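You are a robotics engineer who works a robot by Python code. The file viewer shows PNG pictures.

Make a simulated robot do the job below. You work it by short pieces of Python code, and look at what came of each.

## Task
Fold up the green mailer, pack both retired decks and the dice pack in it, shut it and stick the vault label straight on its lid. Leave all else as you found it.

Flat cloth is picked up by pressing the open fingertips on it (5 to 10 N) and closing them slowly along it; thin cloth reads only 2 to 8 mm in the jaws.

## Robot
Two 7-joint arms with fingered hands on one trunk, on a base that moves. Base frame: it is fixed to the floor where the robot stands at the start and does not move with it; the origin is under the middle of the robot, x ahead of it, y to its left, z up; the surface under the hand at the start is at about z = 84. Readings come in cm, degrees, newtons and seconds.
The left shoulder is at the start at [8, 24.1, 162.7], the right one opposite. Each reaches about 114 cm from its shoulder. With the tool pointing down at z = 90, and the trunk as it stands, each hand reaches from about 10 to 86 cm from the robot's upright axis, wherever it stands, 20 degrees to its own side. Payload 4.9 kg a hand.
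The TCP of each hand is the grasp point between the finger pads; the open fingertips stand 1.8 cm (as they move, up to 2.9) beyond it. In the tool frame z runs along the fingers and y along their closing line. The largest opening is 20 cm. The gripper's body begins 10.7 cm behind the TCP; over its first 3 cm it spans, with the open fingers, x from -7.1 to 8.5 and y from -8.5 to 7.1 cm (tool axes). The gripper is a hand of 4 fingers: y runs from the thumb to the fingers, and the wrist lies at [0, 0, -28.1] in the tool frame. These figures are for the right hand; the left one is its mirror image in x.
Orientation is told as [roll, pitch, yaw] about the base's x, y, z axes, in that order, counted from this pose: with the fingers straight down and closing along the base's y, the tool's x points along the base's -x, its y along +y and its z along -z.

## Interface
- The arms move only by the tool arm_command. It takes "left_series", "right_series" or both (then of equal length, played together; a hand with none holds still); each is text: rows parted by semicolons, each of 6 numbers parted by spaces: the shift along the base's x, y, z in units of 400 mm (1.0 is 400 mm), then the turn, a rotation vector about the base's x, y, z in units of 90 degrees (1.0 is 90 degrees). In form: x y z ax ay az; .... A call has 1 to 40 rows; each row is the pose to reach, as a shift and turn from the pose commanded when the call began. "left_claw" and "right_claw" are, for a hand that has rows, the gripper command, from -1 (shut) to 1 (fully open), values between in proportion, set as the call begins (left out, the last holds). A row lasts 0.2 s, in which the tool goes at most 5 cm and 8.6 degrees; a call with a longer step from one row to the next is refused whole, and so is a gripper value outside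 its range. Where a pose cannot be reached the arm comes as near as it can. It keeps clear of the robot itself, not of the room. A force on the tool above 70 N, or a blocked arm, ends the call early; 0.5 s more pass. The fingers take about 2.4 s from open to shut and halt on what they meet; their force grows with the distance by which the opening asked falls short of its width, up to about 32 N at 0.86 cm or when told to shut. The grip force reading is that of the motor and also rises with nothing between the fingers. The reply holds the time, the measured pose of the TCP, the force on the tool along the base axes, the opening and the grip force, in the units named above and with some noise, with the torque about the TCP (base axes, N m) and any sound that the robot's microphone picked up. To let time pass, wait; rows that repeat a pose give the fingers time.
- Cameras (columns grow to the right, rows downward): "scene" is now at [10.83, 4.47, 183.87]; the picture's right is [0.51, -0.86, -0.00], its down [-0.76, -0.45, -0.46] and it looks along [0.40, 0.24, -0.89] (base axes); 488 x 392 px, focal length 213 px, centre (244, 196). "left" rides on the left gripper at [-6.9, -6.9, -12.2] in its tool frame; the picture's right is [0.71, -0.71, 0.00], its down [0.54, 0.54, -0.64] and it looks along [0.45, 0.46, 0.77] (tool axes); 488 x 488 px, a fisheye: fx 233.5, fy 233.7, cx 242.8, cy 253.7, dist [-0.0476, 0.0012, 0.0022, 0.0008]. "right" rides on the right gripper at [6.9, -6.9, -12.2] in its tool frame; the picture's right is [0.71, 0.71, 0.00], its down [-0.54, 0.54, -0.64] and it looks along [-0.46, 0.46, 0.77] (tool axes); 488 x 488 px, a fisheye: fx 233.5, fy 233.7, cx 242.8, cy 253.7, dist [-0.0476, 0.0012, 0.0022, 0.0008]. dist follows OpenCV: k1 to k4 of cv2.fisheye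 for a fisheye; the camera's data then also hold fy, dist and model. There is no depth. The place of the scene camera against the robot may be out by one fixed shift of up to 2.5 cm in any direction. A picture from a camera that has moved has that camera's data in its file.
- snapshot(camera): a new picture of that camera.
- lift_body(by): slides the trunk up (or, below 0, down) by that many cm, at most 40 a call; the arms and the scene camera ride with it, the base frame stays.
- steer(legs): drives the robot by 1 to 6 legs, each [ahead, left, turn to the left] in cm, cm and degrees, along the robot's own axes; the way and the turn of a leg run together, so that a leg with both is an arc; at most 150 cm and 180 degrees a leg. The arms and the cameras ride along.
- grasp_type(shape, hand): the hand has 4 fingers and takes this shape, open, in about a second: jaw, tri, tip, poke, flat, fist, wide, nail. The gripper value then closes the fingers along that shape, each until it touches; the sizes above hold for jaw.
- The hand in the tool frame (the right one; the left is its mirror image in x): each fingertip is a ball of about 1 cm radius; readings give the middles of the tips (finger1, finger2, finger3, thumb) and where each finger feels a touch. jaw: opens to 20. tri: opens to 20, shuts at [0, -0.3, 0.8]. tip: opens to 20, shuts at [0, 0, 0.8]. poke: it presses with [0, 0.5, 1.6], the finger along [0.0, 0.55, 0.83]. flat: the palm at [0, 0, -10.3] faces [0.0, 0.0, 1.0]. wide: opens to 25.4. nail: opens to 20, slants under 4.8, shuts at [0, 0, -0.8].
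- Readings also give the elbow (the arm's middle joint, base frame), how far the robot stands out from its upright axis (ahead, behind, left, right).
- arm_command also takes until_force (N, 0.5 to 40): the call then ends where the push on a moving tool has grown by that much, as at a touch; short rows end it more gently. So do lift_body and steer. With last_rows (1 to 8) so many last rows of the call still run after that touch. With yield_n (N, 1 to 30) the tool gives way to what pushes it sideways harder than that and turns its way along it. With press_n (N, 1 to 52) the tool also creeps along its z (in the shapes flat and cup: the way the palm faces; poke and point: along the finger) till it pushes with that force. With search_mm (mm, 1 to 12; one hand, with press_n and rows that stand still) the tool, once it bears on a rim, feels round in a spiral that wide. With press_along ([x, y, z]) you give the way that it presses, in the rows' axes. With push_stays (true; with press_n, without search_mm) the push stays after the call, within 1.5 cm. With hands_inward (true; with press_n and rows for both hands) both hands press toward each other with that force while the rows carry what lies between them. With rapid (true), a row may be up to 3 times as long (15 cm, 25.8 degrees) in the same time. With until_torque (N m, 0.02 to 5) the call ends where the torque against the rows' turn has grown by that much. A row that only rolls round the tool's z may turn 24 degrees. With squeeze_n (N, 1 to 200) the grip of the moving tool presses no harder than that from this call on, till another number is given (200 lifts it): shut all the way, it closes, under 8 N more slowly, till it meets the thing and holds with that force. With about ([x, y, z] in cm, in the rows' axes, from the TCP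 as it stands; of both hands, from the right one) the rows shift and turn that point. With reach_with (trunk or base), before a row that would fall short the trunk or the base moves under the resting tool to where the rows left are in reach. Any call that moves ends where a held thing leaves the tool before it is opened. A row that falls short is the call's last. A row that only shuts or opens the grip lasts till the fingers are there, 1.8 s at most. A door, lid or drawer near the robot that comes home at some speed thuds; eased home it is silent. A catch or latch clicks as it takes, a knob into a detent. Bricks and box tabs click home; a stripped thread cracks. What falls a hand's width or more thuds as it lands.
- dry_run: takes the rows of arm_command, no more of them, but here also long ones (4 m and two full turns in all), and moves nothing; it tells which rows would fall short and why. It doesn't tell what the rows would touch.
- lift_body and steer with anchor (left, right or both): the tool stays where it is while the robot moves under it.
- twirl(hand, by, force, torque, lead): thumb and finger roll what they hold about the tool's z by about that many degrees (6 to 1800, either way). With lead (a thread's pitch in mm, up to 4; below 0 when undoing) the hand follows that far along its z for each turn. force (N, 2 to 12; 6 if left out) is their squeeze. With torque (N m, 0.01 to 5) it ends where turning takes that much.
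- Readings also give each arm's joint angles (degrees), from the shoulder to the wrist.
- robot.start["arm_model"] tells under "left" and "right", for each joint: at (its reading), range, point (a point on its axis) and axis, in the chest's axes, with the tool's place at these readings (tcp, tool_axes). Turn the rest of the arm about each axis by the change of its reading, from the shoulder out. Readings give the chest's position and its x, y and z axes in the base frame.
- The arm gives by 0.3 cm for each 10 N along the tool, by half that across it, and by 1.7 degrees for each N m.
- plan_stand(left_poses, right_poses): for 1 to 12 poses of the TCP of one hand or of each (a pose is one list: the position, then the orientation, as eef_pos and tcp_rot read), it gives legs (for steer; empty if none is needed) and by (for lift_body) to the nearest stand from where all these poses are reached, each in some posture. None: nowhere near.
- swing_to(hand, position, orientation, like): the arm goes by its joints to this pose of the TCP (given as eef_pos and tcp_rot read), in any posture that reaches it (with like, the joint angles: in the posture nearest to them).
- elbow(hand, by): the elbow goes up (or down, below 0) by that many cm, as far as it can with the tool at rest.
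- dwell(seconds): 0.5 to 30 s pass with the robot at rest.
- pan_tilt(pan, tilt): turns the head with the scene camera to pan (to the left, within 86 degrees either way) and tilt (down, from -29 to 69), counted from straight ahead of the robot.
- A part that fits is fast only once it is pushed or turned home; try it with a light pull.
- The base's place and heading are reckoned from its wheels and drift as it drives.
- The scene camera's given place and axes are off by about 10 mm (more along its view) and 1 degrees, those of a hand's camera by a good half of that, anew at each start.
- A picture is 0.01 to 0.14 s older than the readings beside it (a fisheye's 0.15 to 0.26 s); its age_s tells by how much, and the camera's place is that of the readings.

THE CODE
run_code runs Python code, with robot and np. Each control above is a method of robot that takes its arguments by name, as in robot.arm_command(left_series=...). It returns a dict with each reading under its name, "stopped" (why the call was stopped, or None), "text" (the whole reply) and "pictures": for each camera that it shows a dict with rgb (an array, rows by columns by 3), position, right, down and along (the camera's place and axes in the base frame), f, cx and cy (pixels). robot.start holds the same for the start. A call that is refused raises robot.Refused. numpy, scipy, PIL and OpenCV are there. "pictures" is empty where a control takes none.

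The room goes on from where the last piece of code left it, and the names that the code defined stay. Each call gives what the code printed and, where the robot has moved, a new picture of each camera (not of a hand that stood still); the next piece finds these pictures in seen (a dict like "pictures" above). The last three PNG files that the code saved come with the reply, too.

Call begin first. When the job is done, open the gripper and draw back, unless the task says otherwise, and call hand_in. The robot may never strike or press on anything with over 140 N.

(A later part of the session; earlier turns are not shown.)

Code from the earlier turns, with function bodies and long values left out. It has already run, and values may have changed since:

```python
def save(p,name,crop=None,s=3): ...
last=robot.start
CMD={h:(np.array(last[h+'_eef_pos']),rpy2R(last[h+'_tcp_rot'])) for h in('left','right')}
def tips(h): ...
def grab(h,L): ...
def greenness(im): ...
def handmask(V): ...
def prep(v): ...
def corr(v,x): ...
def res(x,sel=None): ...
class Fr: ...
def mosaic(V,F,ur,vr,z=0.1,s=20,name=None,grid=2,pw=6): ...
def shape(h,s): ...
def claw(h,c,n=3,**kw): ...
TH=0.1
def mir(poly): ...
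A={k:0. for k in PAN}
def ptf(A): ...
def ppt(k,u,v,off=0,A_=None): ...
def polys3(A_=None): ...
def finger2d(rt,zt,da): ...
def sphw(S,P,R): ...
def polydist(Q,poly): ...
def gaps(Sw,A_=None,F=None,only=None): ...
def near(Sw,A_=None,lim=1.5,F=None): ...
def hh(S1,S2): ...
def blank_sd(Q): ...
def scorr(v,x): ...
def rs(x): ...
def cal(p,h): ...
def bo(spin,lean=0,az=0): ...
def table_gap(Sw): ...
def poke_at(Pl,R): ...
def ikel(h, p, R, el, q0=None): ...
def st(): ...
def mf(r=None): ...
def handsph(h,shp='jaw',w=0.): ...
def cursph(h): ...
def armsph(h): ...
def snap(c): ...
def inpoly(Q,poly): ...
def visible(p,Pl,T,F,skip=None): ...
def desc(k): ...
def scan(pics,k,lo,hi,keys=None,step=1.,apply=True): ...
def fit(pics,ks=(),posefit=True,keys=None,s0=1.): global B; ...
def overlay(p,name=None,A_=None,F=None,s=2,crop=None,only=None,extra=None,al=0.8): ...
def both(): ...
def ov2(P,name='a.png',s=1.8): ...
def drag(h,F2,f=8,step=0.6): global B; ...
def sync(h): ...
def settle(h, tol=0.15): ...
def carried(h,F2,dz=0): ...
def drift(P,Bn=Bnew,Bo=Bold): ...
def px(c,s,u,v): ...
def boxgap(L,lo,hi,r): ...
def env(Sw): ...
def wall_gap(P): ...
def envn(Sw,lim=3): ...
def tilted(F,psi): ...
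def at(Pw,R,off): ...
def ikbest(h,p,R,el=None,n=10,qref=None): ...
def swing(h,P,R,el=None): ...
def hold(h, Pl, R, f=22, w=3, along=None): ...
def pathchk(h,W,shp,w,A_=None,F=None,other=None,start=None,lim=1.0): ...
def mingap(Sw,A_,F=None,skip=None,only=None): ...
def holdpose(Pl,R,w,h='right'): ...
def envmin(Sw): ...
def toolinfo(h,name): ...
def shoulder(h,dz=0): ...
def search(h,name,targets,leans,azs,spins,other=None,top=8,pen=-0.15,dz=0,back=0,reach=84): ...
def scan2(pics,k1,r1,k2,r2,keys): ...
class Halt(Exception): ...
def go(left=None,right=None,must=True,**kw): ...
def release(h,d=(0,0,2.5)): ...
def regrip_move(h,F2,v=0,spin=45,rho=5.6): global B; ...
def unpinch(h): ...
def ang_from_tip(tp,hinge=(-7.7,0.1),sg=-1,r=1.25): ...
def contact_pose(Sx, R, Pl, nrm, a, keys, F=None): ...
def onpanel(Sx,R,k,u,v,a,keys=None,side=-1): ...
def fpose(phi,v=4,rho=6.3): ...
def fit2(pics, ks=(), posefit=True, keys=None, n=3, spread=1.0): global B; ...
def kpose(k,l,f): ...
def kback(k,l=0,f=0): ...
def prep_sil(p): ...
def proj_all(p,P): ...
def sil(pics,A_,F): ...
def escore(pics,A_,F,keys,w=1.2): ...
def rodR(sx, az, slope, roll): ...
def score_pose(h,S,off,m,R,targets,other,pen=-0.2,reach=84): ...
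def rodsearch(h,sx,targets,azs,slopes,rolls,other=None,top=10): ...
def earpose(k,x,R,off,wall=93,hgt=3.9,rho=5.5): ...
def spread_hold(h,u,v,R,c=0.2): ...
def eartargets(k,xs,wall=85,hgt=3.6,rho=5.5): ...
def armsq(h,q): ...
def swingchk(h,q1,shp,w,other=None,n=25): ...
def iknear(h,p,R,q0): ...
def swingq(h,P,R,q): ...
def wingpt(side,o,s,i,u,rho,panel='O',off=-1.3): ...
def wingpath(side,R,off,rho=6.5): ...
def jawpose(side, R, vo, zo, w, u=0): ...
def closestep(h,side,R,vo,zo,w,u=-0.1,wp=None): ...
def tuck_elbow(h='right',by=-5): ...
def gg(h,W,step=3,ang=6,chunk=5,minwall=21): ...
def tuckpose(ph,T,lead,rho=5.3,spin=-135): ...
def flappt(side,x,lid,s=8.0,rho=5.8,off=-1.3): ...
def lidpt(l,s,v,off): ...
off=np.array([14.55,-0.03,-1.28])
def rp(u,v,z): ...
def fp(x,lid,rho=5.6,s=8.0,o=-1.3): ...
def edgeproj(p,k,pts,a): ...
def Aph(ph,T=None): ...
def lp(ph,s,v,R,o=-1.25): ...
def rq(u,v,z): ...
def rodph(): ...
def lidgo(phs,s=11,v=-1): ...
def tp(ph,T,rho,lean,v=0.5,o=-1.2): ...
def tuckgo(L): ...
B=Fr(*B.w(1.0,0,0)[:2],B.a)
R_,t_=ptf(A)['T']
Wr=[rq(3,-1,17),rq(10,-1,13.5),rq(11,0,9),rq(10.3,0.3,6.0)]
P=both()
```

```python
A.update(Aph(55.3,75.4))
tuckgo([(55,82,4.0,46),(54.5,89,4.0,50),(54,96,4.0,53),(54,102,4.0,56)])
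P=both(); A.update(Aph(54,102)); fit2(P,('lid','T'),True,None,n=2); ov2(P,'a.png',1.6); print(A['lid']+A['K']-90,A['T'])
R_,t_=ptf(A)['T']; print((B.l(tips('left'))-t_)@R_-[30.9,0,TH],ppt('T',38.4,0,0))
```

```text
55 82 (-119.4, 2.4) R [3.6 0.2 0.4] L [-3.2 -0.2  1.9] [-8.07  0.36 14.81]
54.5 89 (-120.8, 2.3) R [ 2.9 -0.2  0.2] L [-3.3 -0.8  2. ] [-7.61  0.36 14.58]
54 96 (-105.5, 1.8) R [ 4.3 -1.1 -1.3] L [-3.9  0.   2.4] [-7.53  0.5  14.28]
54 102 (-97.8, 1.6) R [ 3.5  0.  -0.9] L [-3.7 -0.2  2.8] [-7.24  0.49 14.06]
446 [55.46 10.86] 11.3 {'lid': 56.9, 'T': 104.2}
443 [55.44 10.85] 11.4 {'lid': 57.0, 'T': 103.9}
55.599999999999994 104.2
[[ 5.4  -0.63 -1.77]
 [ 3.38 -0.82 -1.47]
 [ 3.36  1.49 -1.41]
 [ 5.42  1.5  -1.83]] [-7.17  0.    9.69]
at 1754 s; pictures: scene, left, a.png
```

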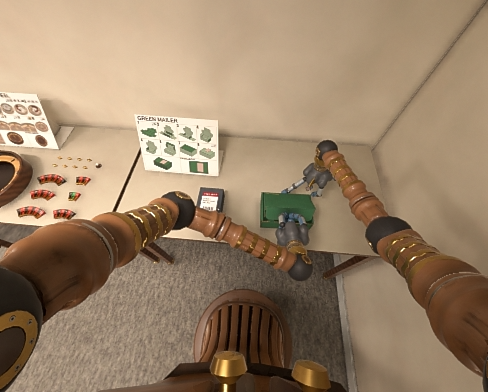

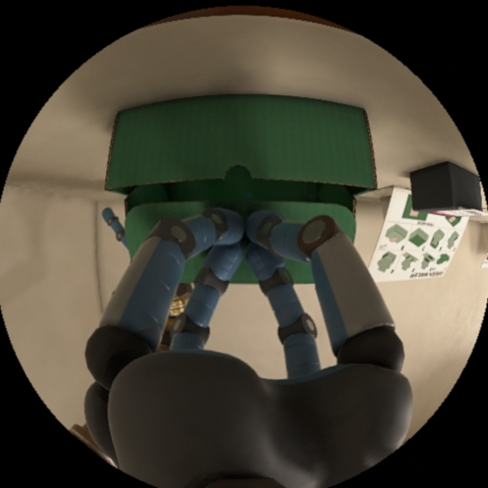

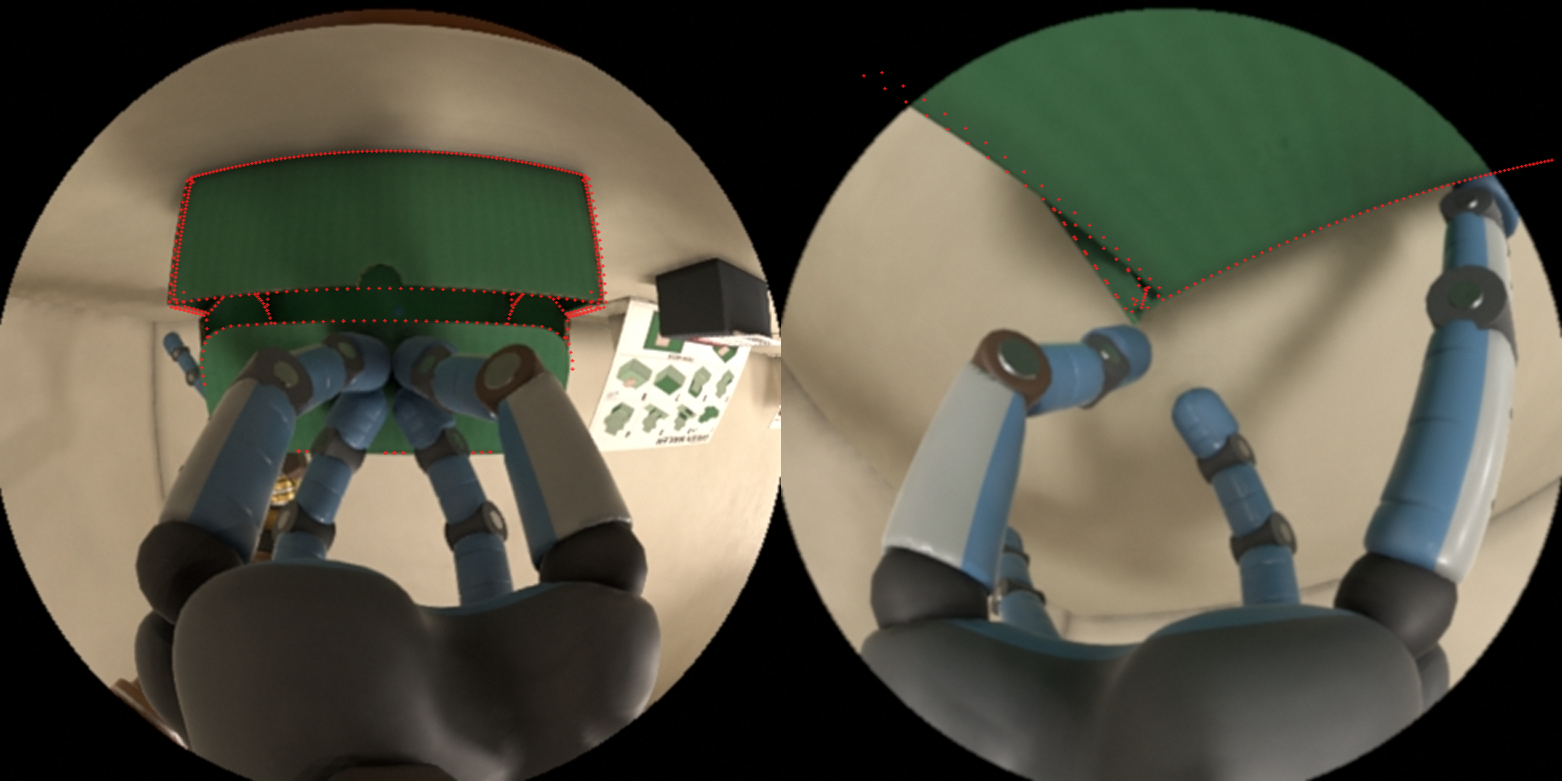

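```python
def mpt(ph,T,rho=3.4): return B.w(ppt('T',30.9+rho,0,-1.25,Aph(ph,T)))
c0=CMD['left']; m0=mpt(55.6,101)
def tg(L):
    for ph,T in L:
        go(left=(c0[0]+mpt(ph,T)-m0,c0[1]),step=0.4,hold=4,quiet=True); f=mf()
        print(ph,T,'R',(B.R.T@f['right']).round(1),'L',(B.R.T@f['left']).round(1),B.l(tips('left')[1:3].mean(0)).round(2),B.l(tips('right')[0]).round(2))
        if np.linalg.norm(f['left'])>8.5: print('halt'); break
tg([(55.6,104),(55.6,107),(58,108),(60,108)])
P=both(); A.update(Aph(60,108)); fit2(P,('lid','T'),True,None,n=2); ov2(P,'a.png',1.6); print(A['lid']+A['K']-90,A['T'])
R_,t_=ptf(A)['T']; print((B.l(tips('left'))-t_)@R_-[30.9,0,TH],ppt('T',38.4,0,0))
save(snap('scene'),'s.png',(240,160,340,250),9)
```

```text
55.6 104 R [ 3.7  0.7 -0.2] L [-3.8  0.1  2.2] [-6.96  0.33 13.92] [8.8  0.85 6.76]
55.6 107 R [3.5 1.1 0. ] L [-3.3  0.5  2.3] [-6.71  0.34 13.86] [8.8  0.84 6.76]
58 108 R [ 3.5  1.  -0.1] L [-3.3  0.1  2.1] [-6.77  0.32 13.  ] [8.8  0.85 6.78]
60 108 R [ 3.7  0.8 -0. ] L [-2.4 -0.5  1.4] [-6.91  0.2  12.43] [8.81 0.85 6.75]
387 [55.46 10.86] 11.3 {'lid': 60.2, 'T': 109.1}
386 [55.45 10.87] 11.3 {'lid': 60.2, 'T': 108.9}
58.900000000000006 109.1
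[[ 5.79 -0.74 -1.76]
 [ 3.89 -0.88 -1.09]
 [ 3.86  1.28 -1.07]
 [ 5.79  1.39 -1.82]] [-6.61  0.    8.66]
at 1761 s; pictures: scene, left, a.png, s.png
```

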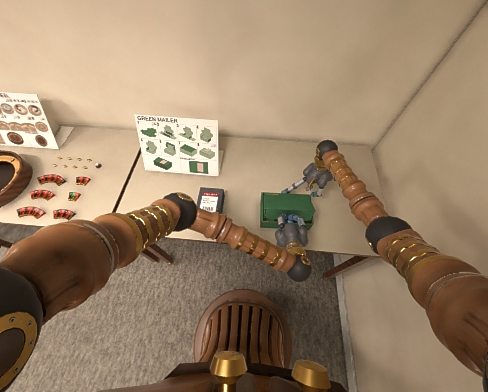

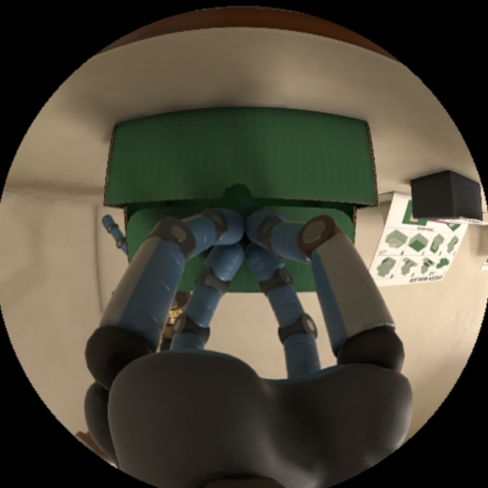

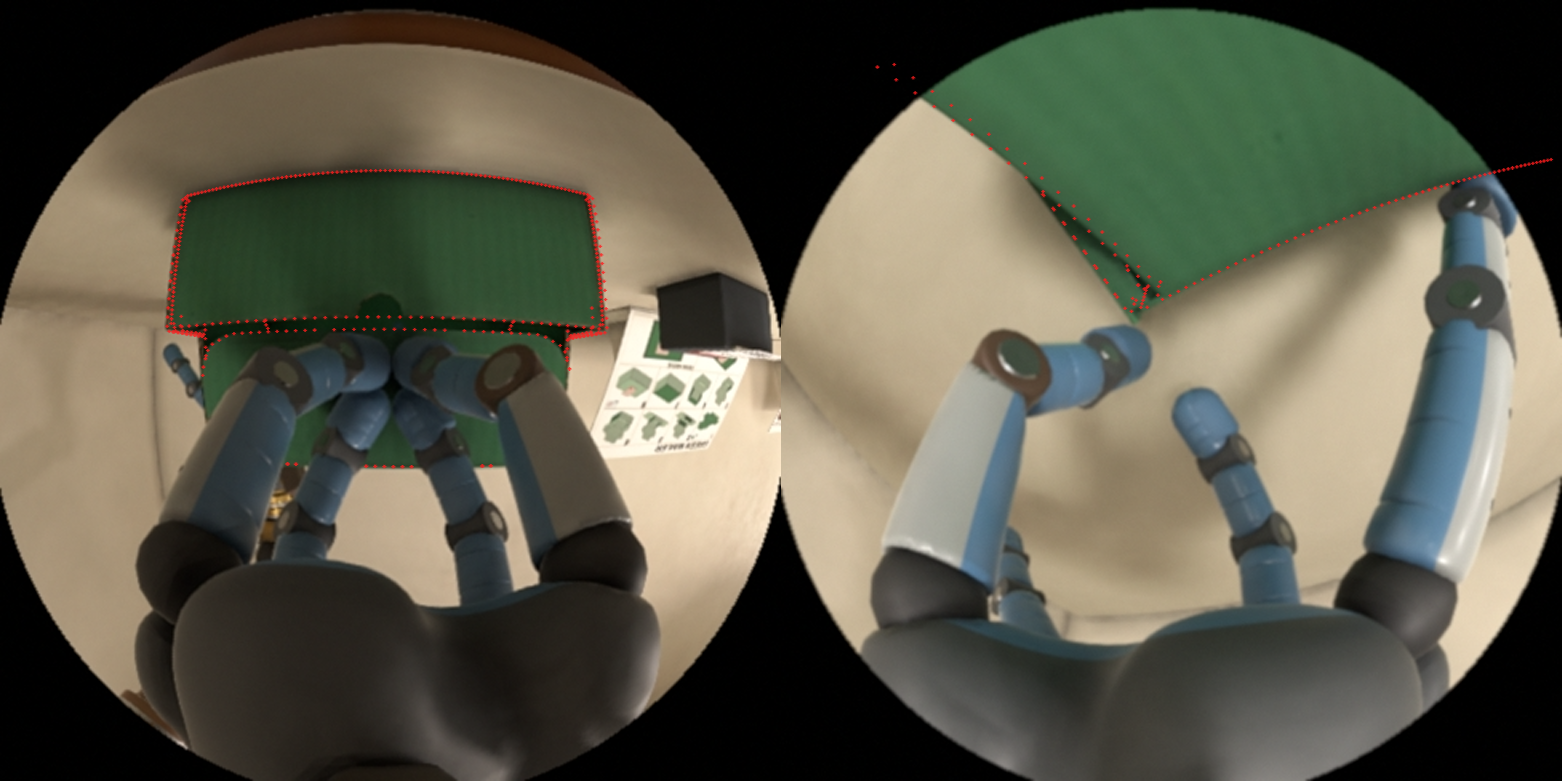

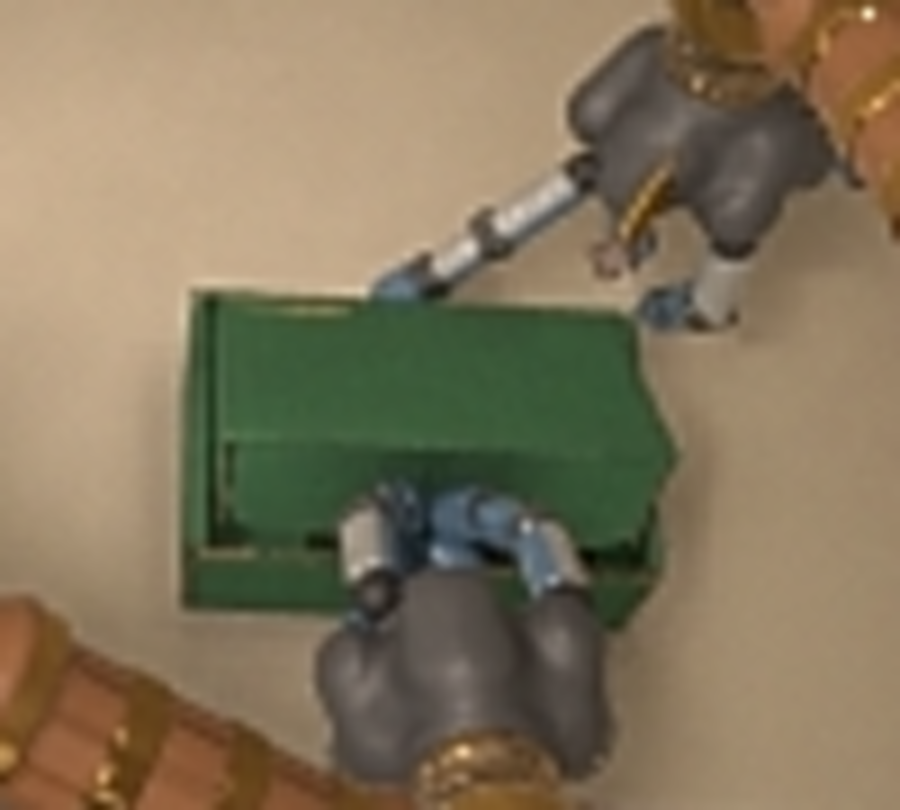

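```python
tg([(62,108),(64,107),(66,106),(68,104)])
P=both(); A.update(Aph(67,105)); fit2(P,('lid','T'),True,None,n=2); ov2(P,'a.png',1.6); print(A['lid']+A['K']-90,A['T'])
R_,t_=ptf(A)['T']; print((B.l(tips('left'))-t_)@R_-[30.9,0,TH],ppt('T',38.4,0,0),B.l(tips('left')))
save(snap('scene'),'s.png',(240,160,340,250),9)
```

```text
62 108 R [ 3.8  0.7 -0.5] L [-2.3 -0.3  1.7] [-6.99  0.31 11.78] [8.76 0.86 6.66]
64 107 R [ 3.2  0.6 -0. ] L [-2.2 -0.1  1.3] [-7.16  0.26 11.48] [8.78 0.77 6.7 ]
66 106 R [ 3.8  0.5 -0.2] L [-2.1  0.4  2.9] [-7.36  0.33 10.87] [8.78 0.78 6.73]
68 104 R [ 3.6  0.6 -0.4] L [-3.  -0.1  3.4] [-7.58  0.37 10.56] [8.78 0.78 6.73]
320 [55.49 10.91] 10.9 {'lid': 61.9, 'T': 100.0}
324 [55.48 10.93] 11.0 {'lid': 61.5, 'T': 100.2}
60.21470035145913 100.19299188051666
[[ 7.63 -0.69 -0.95]
 [ 5.65 -0.82 -0.53]
 [ 5.64  1.34 -0.53]
 [ 7.65  1.35 -1.05]] [-7.74  0.    8.63] [[-8.67 -0.69  8.83]
 [-7.62 -0.82 10.55]
 [-7.61  1.34 10.57]
 [-8.78  1.35  8.85]]
at 1767 s; pictures: scene, left, a.png, s.png
```

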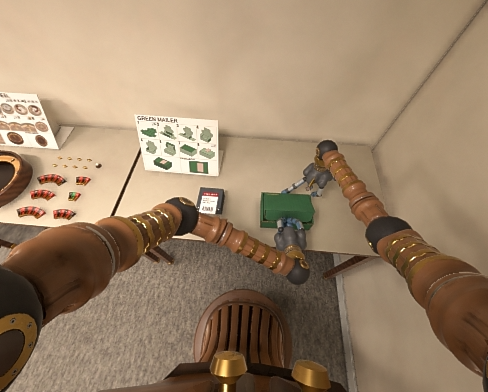

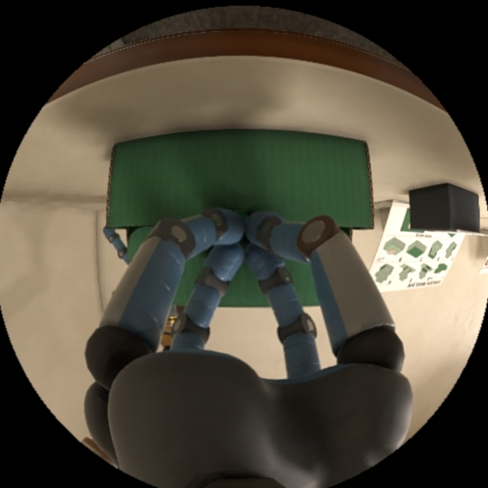

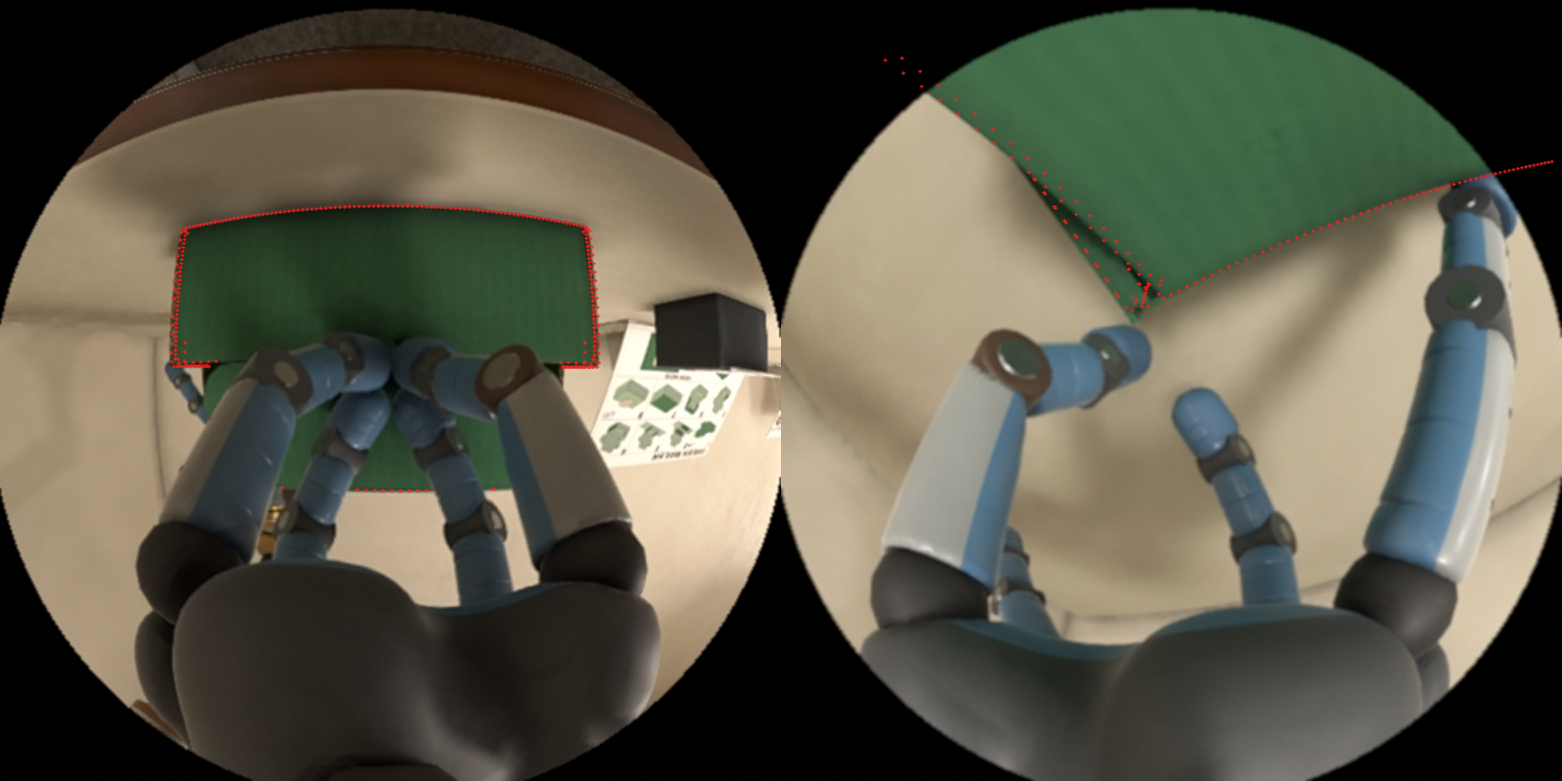

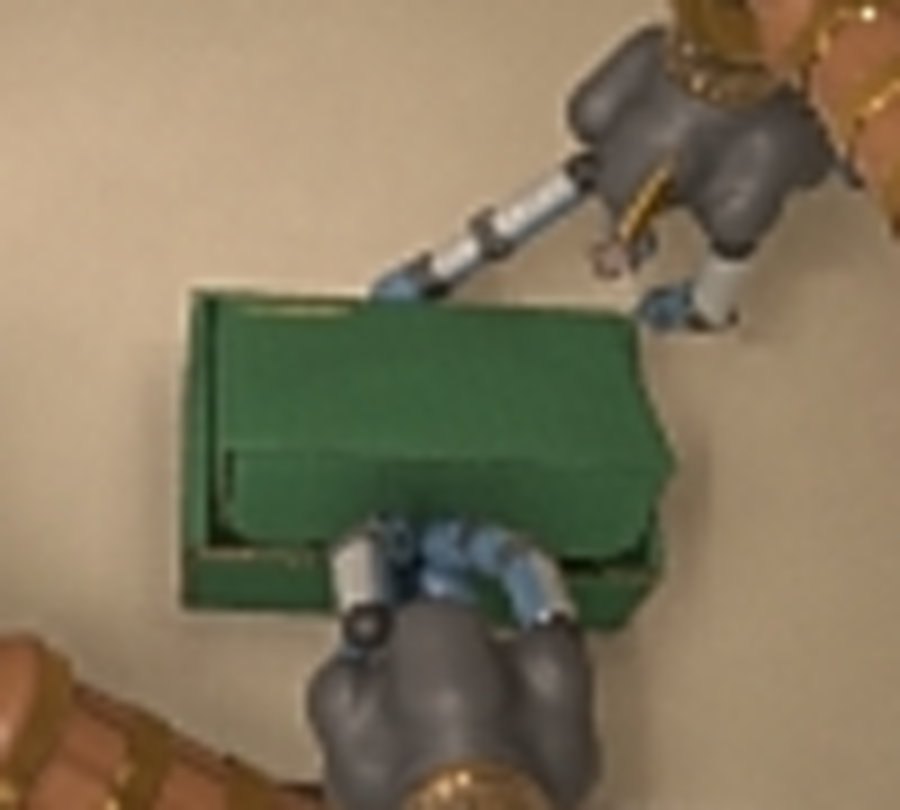

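```python
A.update(Aph(60.5,107))
print(B.l(CMD['right'][0]+CMD['right'][1]@off))
Ra2=rodR(1,108,44,5)
def rq2(u,v,z,R=None): return at(B.w(u,v,z),Ra2 if R is None else R,off)
W=[rq(8.45,0.3,7.6),rq(8.2,0.3,8.4),rq(7.6,0.3,8.8),rq2(6.5,0.3,9.1),rq2(5,0.3,9.7),rq2(3,0.3,10.4),rq2(1,0.3,11.0),rq2(-2,0.3,10.0),rq2(-4,0.3,8.6)]
Sr=handsph('right','tip',2); mt=Sr[:,4]<3
for t,ph in zip(W,[60]*5+[63,68,80,90]):
    Sw=sphw(Sr,*t); g=gaps(Sw[~mt],Aph(ph)); print(B.l(t[0]).round(1),{k:v[:2] for k,v in g.items() if v[0]<2},round(hh(Sw,cursph('left')),1))
```

```text
[8.41 0.01 6.  ]
[ 12.4 -13.7   7.1] {'OR': (1.9, 31.9)} 12.0
[ 12.2 -13.7   7.9] {'K': (1.99, 32.5), 'KR': (1.99, 32.5), 'OR': (1.8, 32.5), 'SR': (1.99, 31.9)} 12.1
[ 11.6 -13.7   8.3] {'K': (1.78, 32.5), 'KR': (1.81, 32.5), 'OR': (1.56, 32.5), 'SR': (1.71, 32.5)} 11.7
[ 10.  -13.7   7.1] {'K': (1.29, 32.9), 'KR': (1.29, 32.9), 'OR': (1.05, 32.9), 'SR': (1.55, 32.5), 'IR': (1.82, 32.9)} 11.1
[  8.5 -13.7   7.7] {'K': (1.58, 32.9), 'KR': (1.28, 32.9), 'OR': (1.03, 32.9), 'SR': (1.35, 32.7), 'IR': (1.73, 32.9)} 10.1
[  6.5 -13.7   8.4] {'K': (0.38, 12.9), 'KR': (0.38, 12.9), 'OR': (0.16, 12.9), 'SR': (0.6, 12.9), 'IR': (0.98, 12.9), 'lid': (1.19, 12.7), 'DR': (1.5, 12.7)} 8.4
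[  4.5 -13.7   9. ] {'K': (0.25, 12.4), 'KR': (0.26, 12.7), 'OR': (-0.1, 12.4), 'SR': (-0.1, 12.4), 'IR': (0.57, 12.4), 'lid': (0.85, 12.4), 'DR': (1.05, 12.4)} 6.4
[  1.5 -13.7   8. ] {'K': (1.22, 11.7), 'FR': (1.4, 32.9), 'KR': (0.07, 12.4), 'OR': (-0.25, 11.9), 'SR': (-0.25, 11.9), 'IR': (0.45, 11.9), 'lid': (0.74, 11.9), 'DR': (0.94, 11.9)} 3.4
[ -0.5 -13.7   6.6] {'K': (1.93, 10.9), 'FR': (1.17, 12.9), 'KR': (-0.1, 11.7), 'OR': (-0.37, 11.7), 'SR': (-0.31, 11.4), 'IR': (0.31, 11.4), 'lid': (0.64, 11.7), 'DR': (0.84, 11.4)} 1.8
at 1767 s; pictures: none, as the robot has not moved
```

```python
for az,sl,ro in[(110,50,5),(110,56,5),(110,60,5),(115,58,-5)]:
    Ra2=rodR(1,az,sl,ro)
    W=[rq(8.45,0,7.6),rq(8.2,0,8.4),rq(7.6,0,8.8),rq2(6.5,-0.3,9.1),rq2(5,-0.5,9.7),rq2(3,-0.8,10.4),rq2(1,-1,11.0),rq2(-2,-1,10.0)]
    out=[]
    for t,ph in zip(W,[60]*5+[63,68,80,90]):
        Sw=sphw(Sr,*t); out.append((round(float(mingap(Sw[~mt],Aph(ph)).min()),1),round(hh(Sw,cursph('left')),1)))
    print(az,sl,ro,out,iknear('right',*W[-2],last['right_joint angles'])[0].round())
```

```text
110 50 5 [(2.2, 12.1), (2.1, 12.1), (1.8, 11.8), (1.9, 11.1), (2.0, 10.2), (1.5, 8.3), (1.6, 6.3), (1.2, 3.4)] [ 45.  27. -62.  80.  20. -96.  -3.]
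110 56 5 [(2.2, 12.1), (2.1, 12.1), (1.8, 11.8), (2.1, 10.5), (2.4, 9.7), (2.2, 8.3), (2.6, 6.3), (2.0, 3.4)] [ 45.  26. -65.  83.  14. -98.   0.]
110 60 5 [(2.2, 12.1), (2.1, 12.1), (1.8, 11.8), (2.5, 10.2), (2.9, 9.4), (2.9, 8.3), (3.3, 6.3), (2.6, 3.4)] [ 46.  26. -67.  86.  11. -99.   2.]
115 58 -5 [(2.2, 12.1), (2.1, 12.1), (1.8, 11.8), (3.3, 10.9), (2.8, 10.1), (2.6, 8.3), (2.8, 6.3), (1.3, 3.4)] [ 48.  27. -69.  85.  15. -91. -10.]
at 1767 s; pictures: none, as the robot has not moved
```

```python
Ra2=rodR(1,110,54,5)
W=[rq(8.4,0,7.0),rq(8.3,0,7.7),rq(8.0,0,8.3),rq(7.4,0,8.6),rq2(6.4,-0.3,8.9),rq2(5,-0.5,9.4),rq2(3.5,-0.8,9.9)]
def rstep(W):
    for t in W:
        go(right=t,step=0.5,hold=3,quiet=True); f=mf()
        print('R',(B.R.T@f['right']).round(1),'L',(B.R.T@f['left']).round(1),B.l(tips('right')[0]).round(2),rodph(),round(float(wall_gap(last['right_elbow']))))
        if np.linalg.norm(f['right'])>9: print('halt'); break
rstep(W)
P=both(); A.update(Aph(62,106)); fit2(P,('lid',),True,None,n=2); ov2(P,'a.png',1.6); print(A['lid']+A['K']-90,A['T'])
R_,t_=ptf(A)['T']; print((B.l(tips('left'))-t_)@R_-[30.9,0,TH],ppt('T',38.4,0,0))
save(snap('scene'),'s.png',(240,160,340,250),9)
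```

```text
code207:3: RuntimeWarning: invalid value encountered in arcsin
  t=B.l(tips('right'))[0]; d=np.array([t[0]-7.7,t[2]-8.1]); r=np.linalg.norm(d); return round(float(np.degrees(np.arctan2(-d[0],d[1])+np.arcsin(1.25/r))),1),round(float(r),1)
R [ 3.6 -0.4 -1.5] L [-2.8  0.   3. ] [8.54 0.79 7.51] (nan, 1.0) 33
R [ 2.6 -0.1  0.1] L [-2.8  0.   2.2] [8.52 0.87 8.93] (nan, 1.2) 33
R [1.2 0.2 1.1] L [-1.8  0.2  1.4] [8.12 0.59 9.28] (65.9, 1.3) 33
R [ 2.1 -0.4  1.4] L [-2.2  0.2  1. ] [7.52 0.61 9.42] (77.7, 1.3) 32
R [3.8 0.3 2.1] L [-1.8  0.1  0.7] [6.72 0.61 9.86] (67.5, 2.0) 32
R [ 6.  -0.2  3.3] L [-3.5  0.2  1.3] [ 5.67  0.32 10.4 ] (65.5, 3.1) 32
R [5.4 1.1 3.2] L [-3.3 -0.3  1. ] [ 3.75  0.19 11.16] (66.8, 5.0) 32
445 [55.46 10.72] 10.4 {'lid': 63.8}
449 [55.42 10.67] 10.6 {'lid': 64.3}
63.01470035145911 106
[[ 6.78 -0.53 -1.76]
 [ 4.89 -0.66 -1.06]
 [ 4.85  1.47 -1.18]
 [ 6.81  1.41 -1.9 ]] [-7.    0.    7.69]
at 1779 s; pictures: scene, right, a.png, s.png
```

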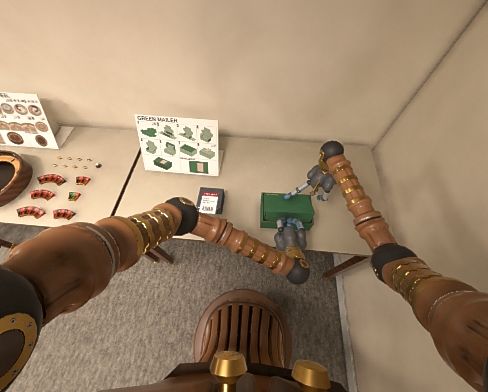

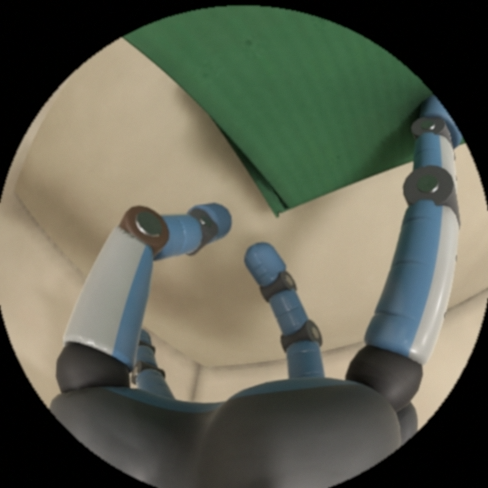

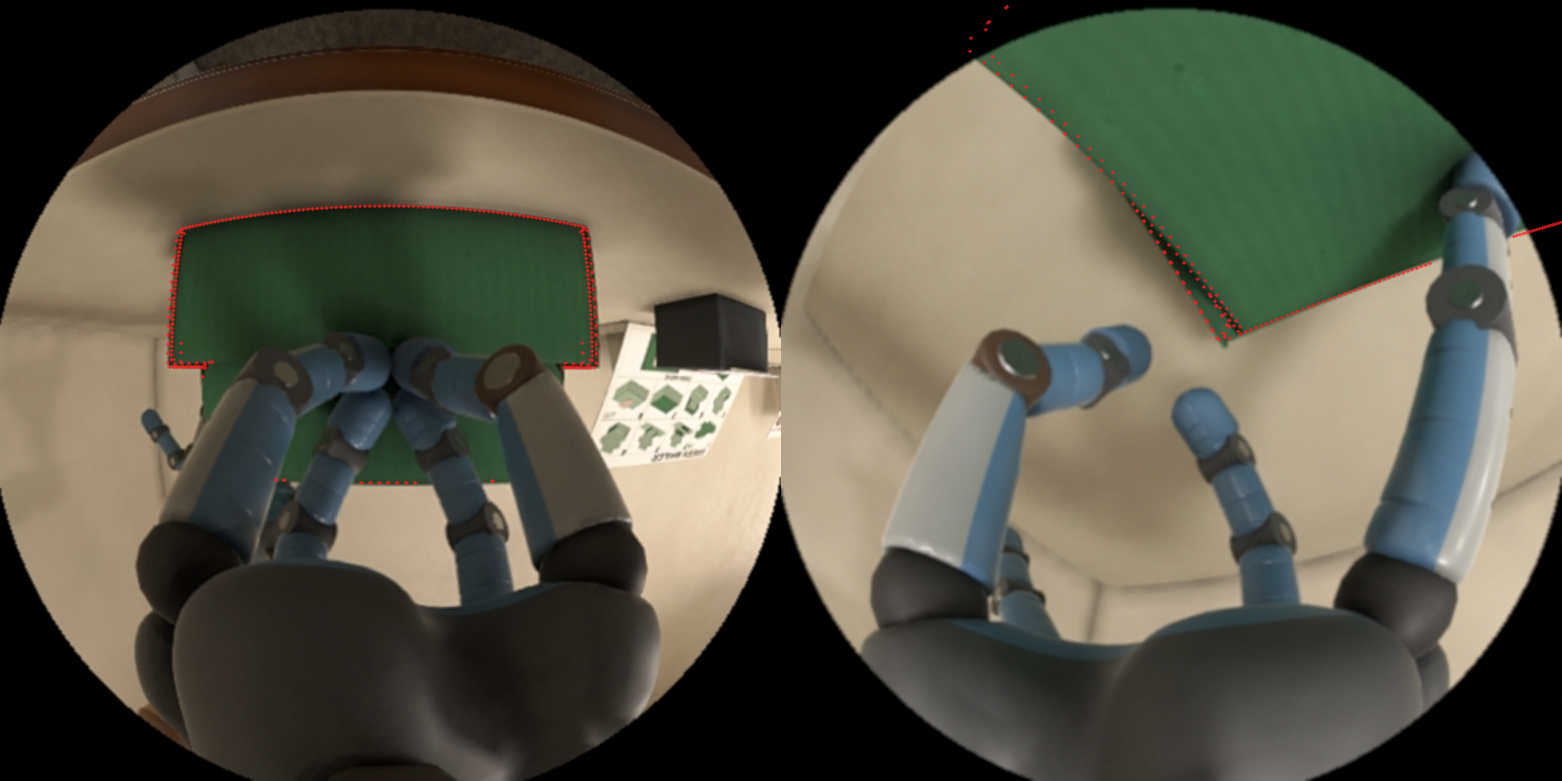

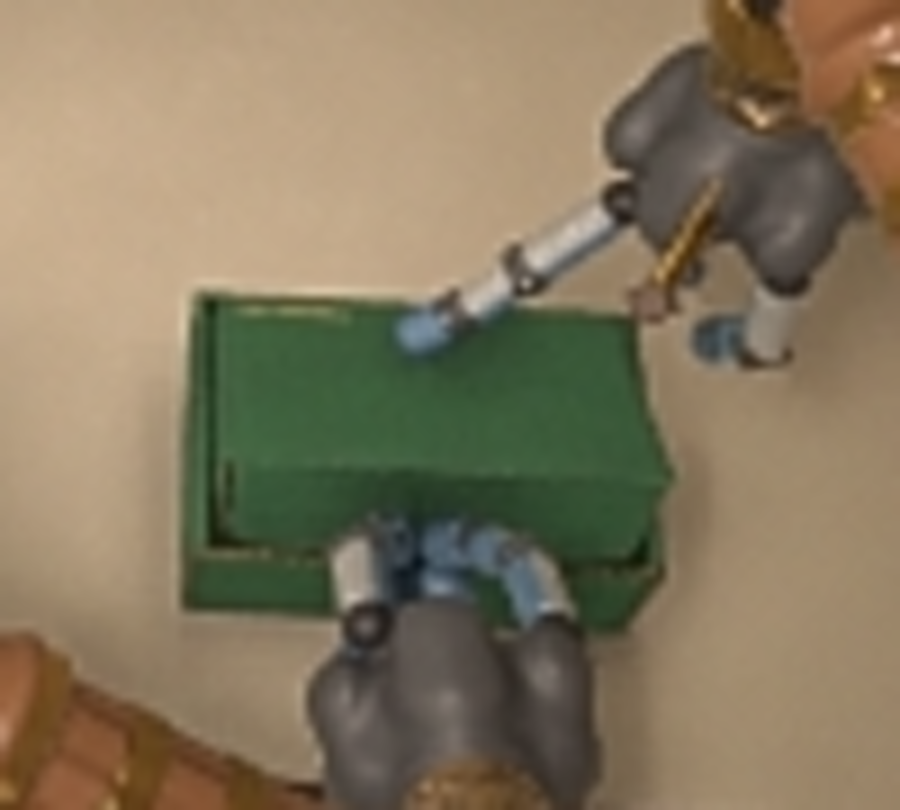

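```python
rstep([rq2(3.3,-0.8,9.5),rq2(3.0,-0.8,9.1),rq2(2.6,-0.8,8.9)])
P=both(); A.update(Aph(68,104)); fit2(P,('lid',),True,None,n=2); ov2(P,'a.png',1.6); print(A['lid']+A['K']-90,A['T'])
R_,t_=ptf(A)['T']; print((B.l(tips('left'))-t_)@R_-[30.9,0,TH],ppt('T',38.4,0,0))
save(snap('scene'),'s.png',(240,160,340,250),9)
```

```text
R [5.2 2.  4.2] L [-4.   0.1  0.6] [ 3.54  0.23 11.08] (68.5, 5.1) 32
R [5.9 1.8 6.4] L [-4.1  0.2 -0. ] [ 3.47  0.23 10.83] (71.6, 5.0) 32
!! off target right 0.57 2.8
R [7.7 1.6 7.6] L [-4.1  0.1 -1.2] [ 3.31  0.33 10.67] (73.9, 5.1) 32
halt
412 [55.32 10.65] 10.6 {'lid': 72.7}
398 [55.34 10.72] 11.0 {'lid': 72.9}
71.4 104
[[ 4.53 -0.41 -1.72]
 [ 2.77 -0.39 -0.89]
 [ 2.63  1.69 -0.93]
 [ 4.5   1.65 -1.97]] [-7.03  0.    5.54]
at 1783 s; pictures: scene, right, a.png, s.png
```

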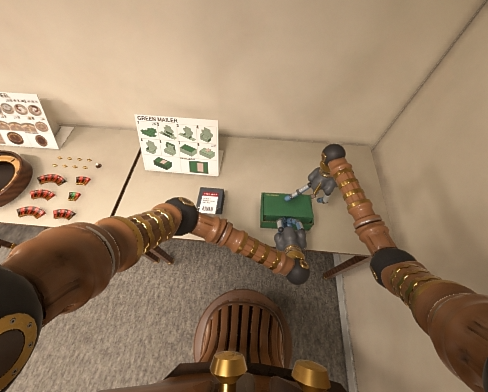

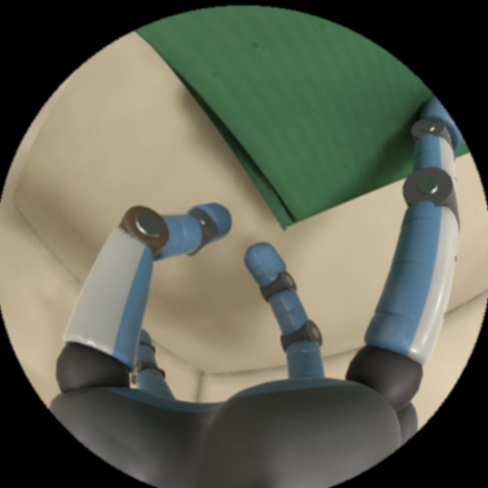

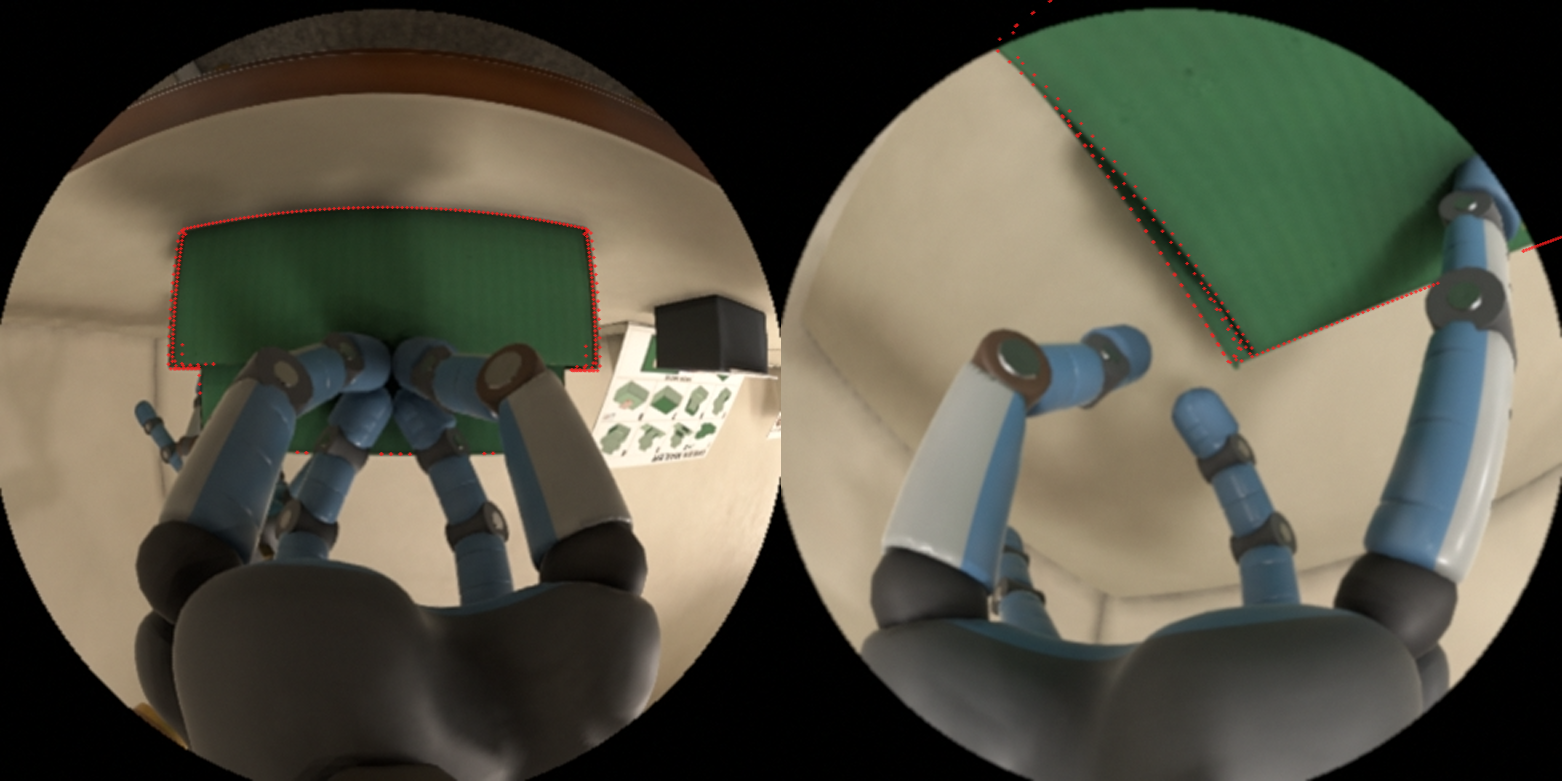

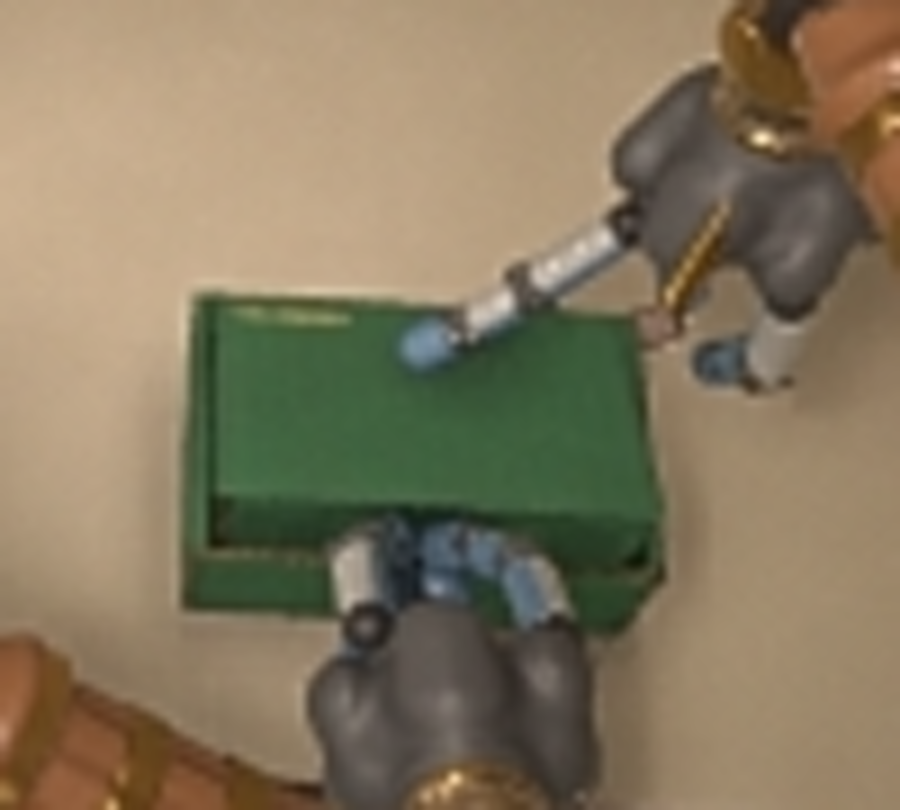

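```python
go(right=(CMD['right'][0]+B.R@[0.6,0,0],None),step=0.3,hold=3,quiet=True); print(mf())
go(left=(CMD['left'][0]+B.R@[-2.2,0,0.6],None),step=0.4,hold=3,quiet=True); print(mf(),rodph())
Wl=[(B.w(-11,0.5,14),bo(-135,50,0)),(B.w(-8,1,16.5),bo(-135,30,0))]
pathchk('left',Wl,'jaw',0.5,other=cursph('right'),lim=4)
go(left=Wl,step=2,ang=5,quiet=True); settle('left')
P=both(); A.update(Aph(75,99)); fit2(P,('lid',),True,None,n=2); ov2(P,'a.png',1.6); print(A['lid']+A['K']-90,A['T'],mf())
```

```text
{'left': [-4.37, -1.14, -1.26], 'right': [4.23, 3.73, 6.76]}
{'left': [-0.18, 0.05, 0.13], 'right': [0.3, 1.77, 3.53]} (79.4, 5.0)
{'F': (2.43, 22.9, 0), 'lid': (1.55, 12.9, 1), 'T': (1.55, 12.9, 1)}
399 [55.43 10.71] 11.3 {'lid': 80.1}
396 [55.36 10.61] 10.7 {'lid': 80.0}
78.80000000000001 99 {'left': [-0.17, -0.02, -0.13], 'right': [0.77, 0.16, 2.51]}
at 1791 s; pictures: scene, right, left, a.png
```

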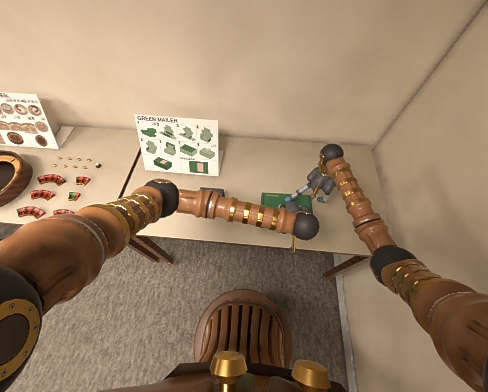

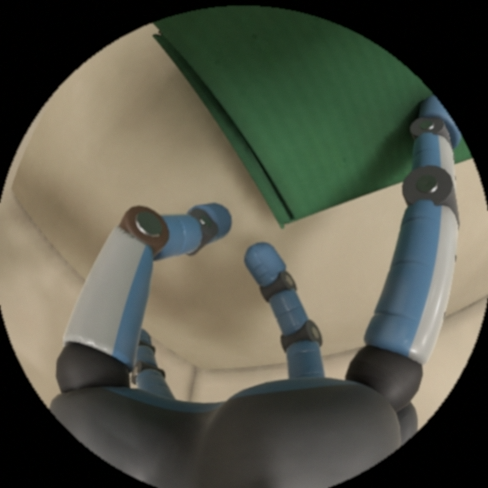

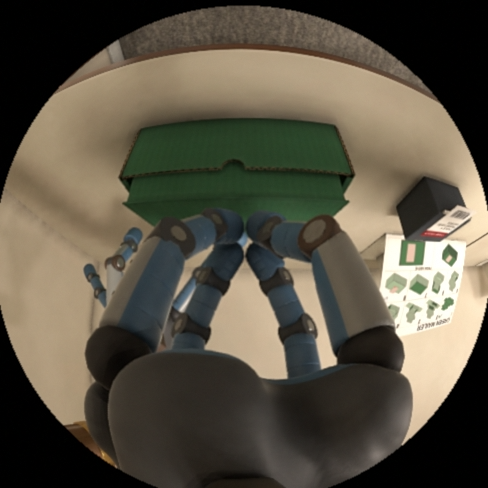

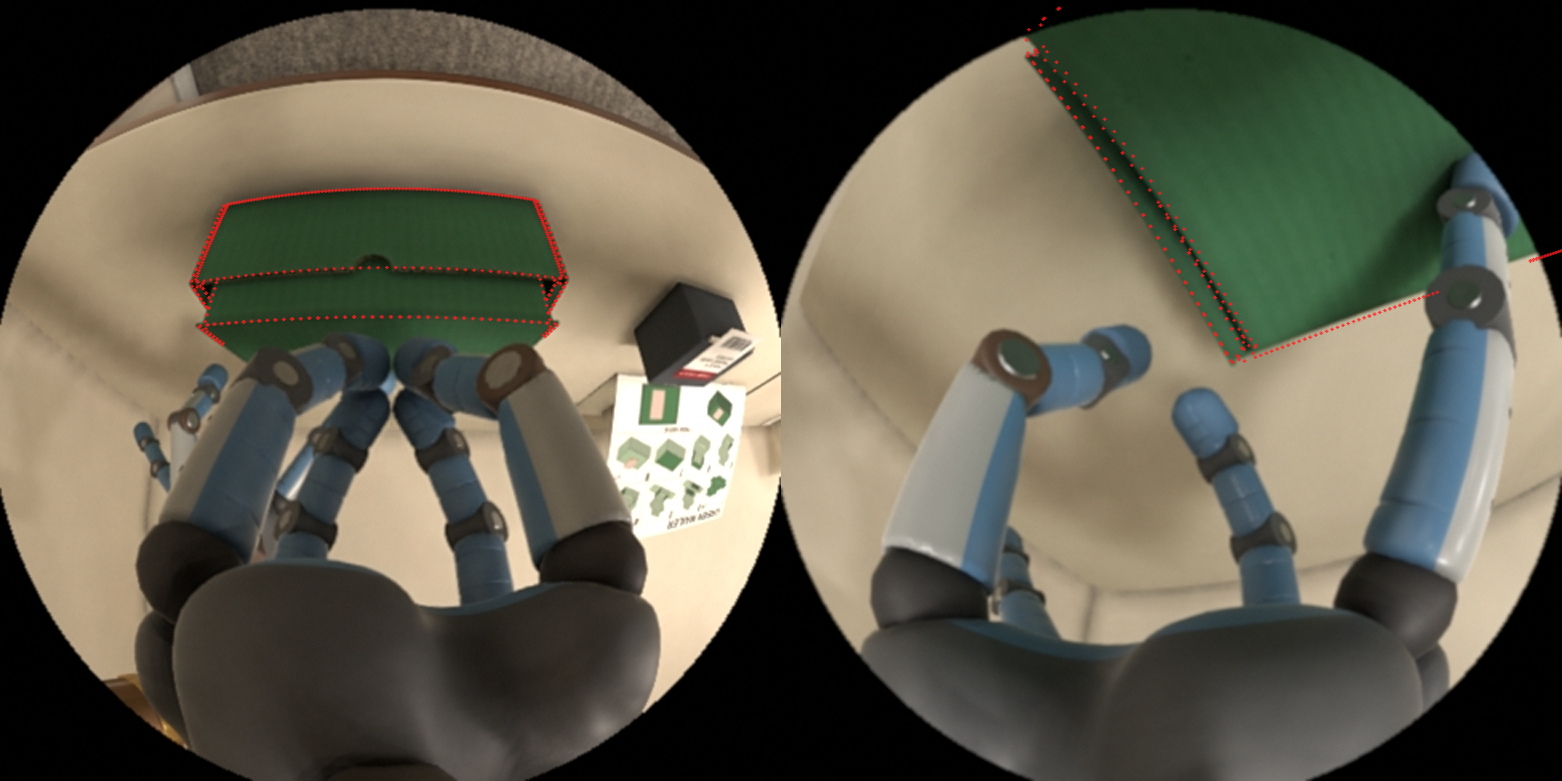

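```python
Rp=bo(-135,12,0)
Wl=[(B.w(-5.3,0.8,14),Rp),(B.w(-5.3,0.8,12.9),Rp)]
pathchk('left',Wl,'jaw',0.5,other=cursph('right'),lim=4)
go(left=Wl,step=1.5,ang=5,quiet=True); settle('left')
for z in(12.2,11.5,10.9,10.5,10.2,9.9,9.6,9.3):
    go(left=(B.w(-5.3,0.8,z),Rp),step=0.4,hold=3,quiet=True); f=mf()
    print(z,'R',(B.R.T@f['right']).round(1),'L',(B.R.T@f['left']).round(1),B.l(tips('left'))[:,2].round(2))
    if f['left'][2]>9: break
P=both(); A.update(Aph(90,90)); ov2(P,'a.png',1.6)
```

```text
{'F': (2.83, 22.9, 1), 'lid': (-0.34, 22.9, 1), 'T': (-0.07, 22.7, 1), 'other': (2.0, 0, 0)}
12.2 R [0.2 0.5 0.8] L [0.1 0.1 0.3] [11.27 11.82 11.93 11.47]
11.5 R [-0.5  0.8  1.2] L [ 0.3 -0.1  0.2] [10.47 11.02 11.13 10.67]
10.9 R [-0.1  0.7  1.9] L [-0.  -0.3  0.4] [ 9.85 10.27 10.38  9.86]
10.5 R [-0.   0.9  1.5] L [ 0.2 -0.2  0.8] [ 9.52  9.95 10.06  9.52]
10.2 R [0.  0.2 0.8] L [-0.1  0.3  0.5] [9.27 9.62 9.73 9.19]
9.9 R [0.1 0.1 0.3] L [-0.9  1.6  5.7] [9.22 9.56 9.67 9.19]
9.6 R [-0.2  0.2  0.5] L [-1.5  2.4 12. ] [9.05 9.46 9.57 9.16]
at 1803 s; pictures: scene, left, a.png
```

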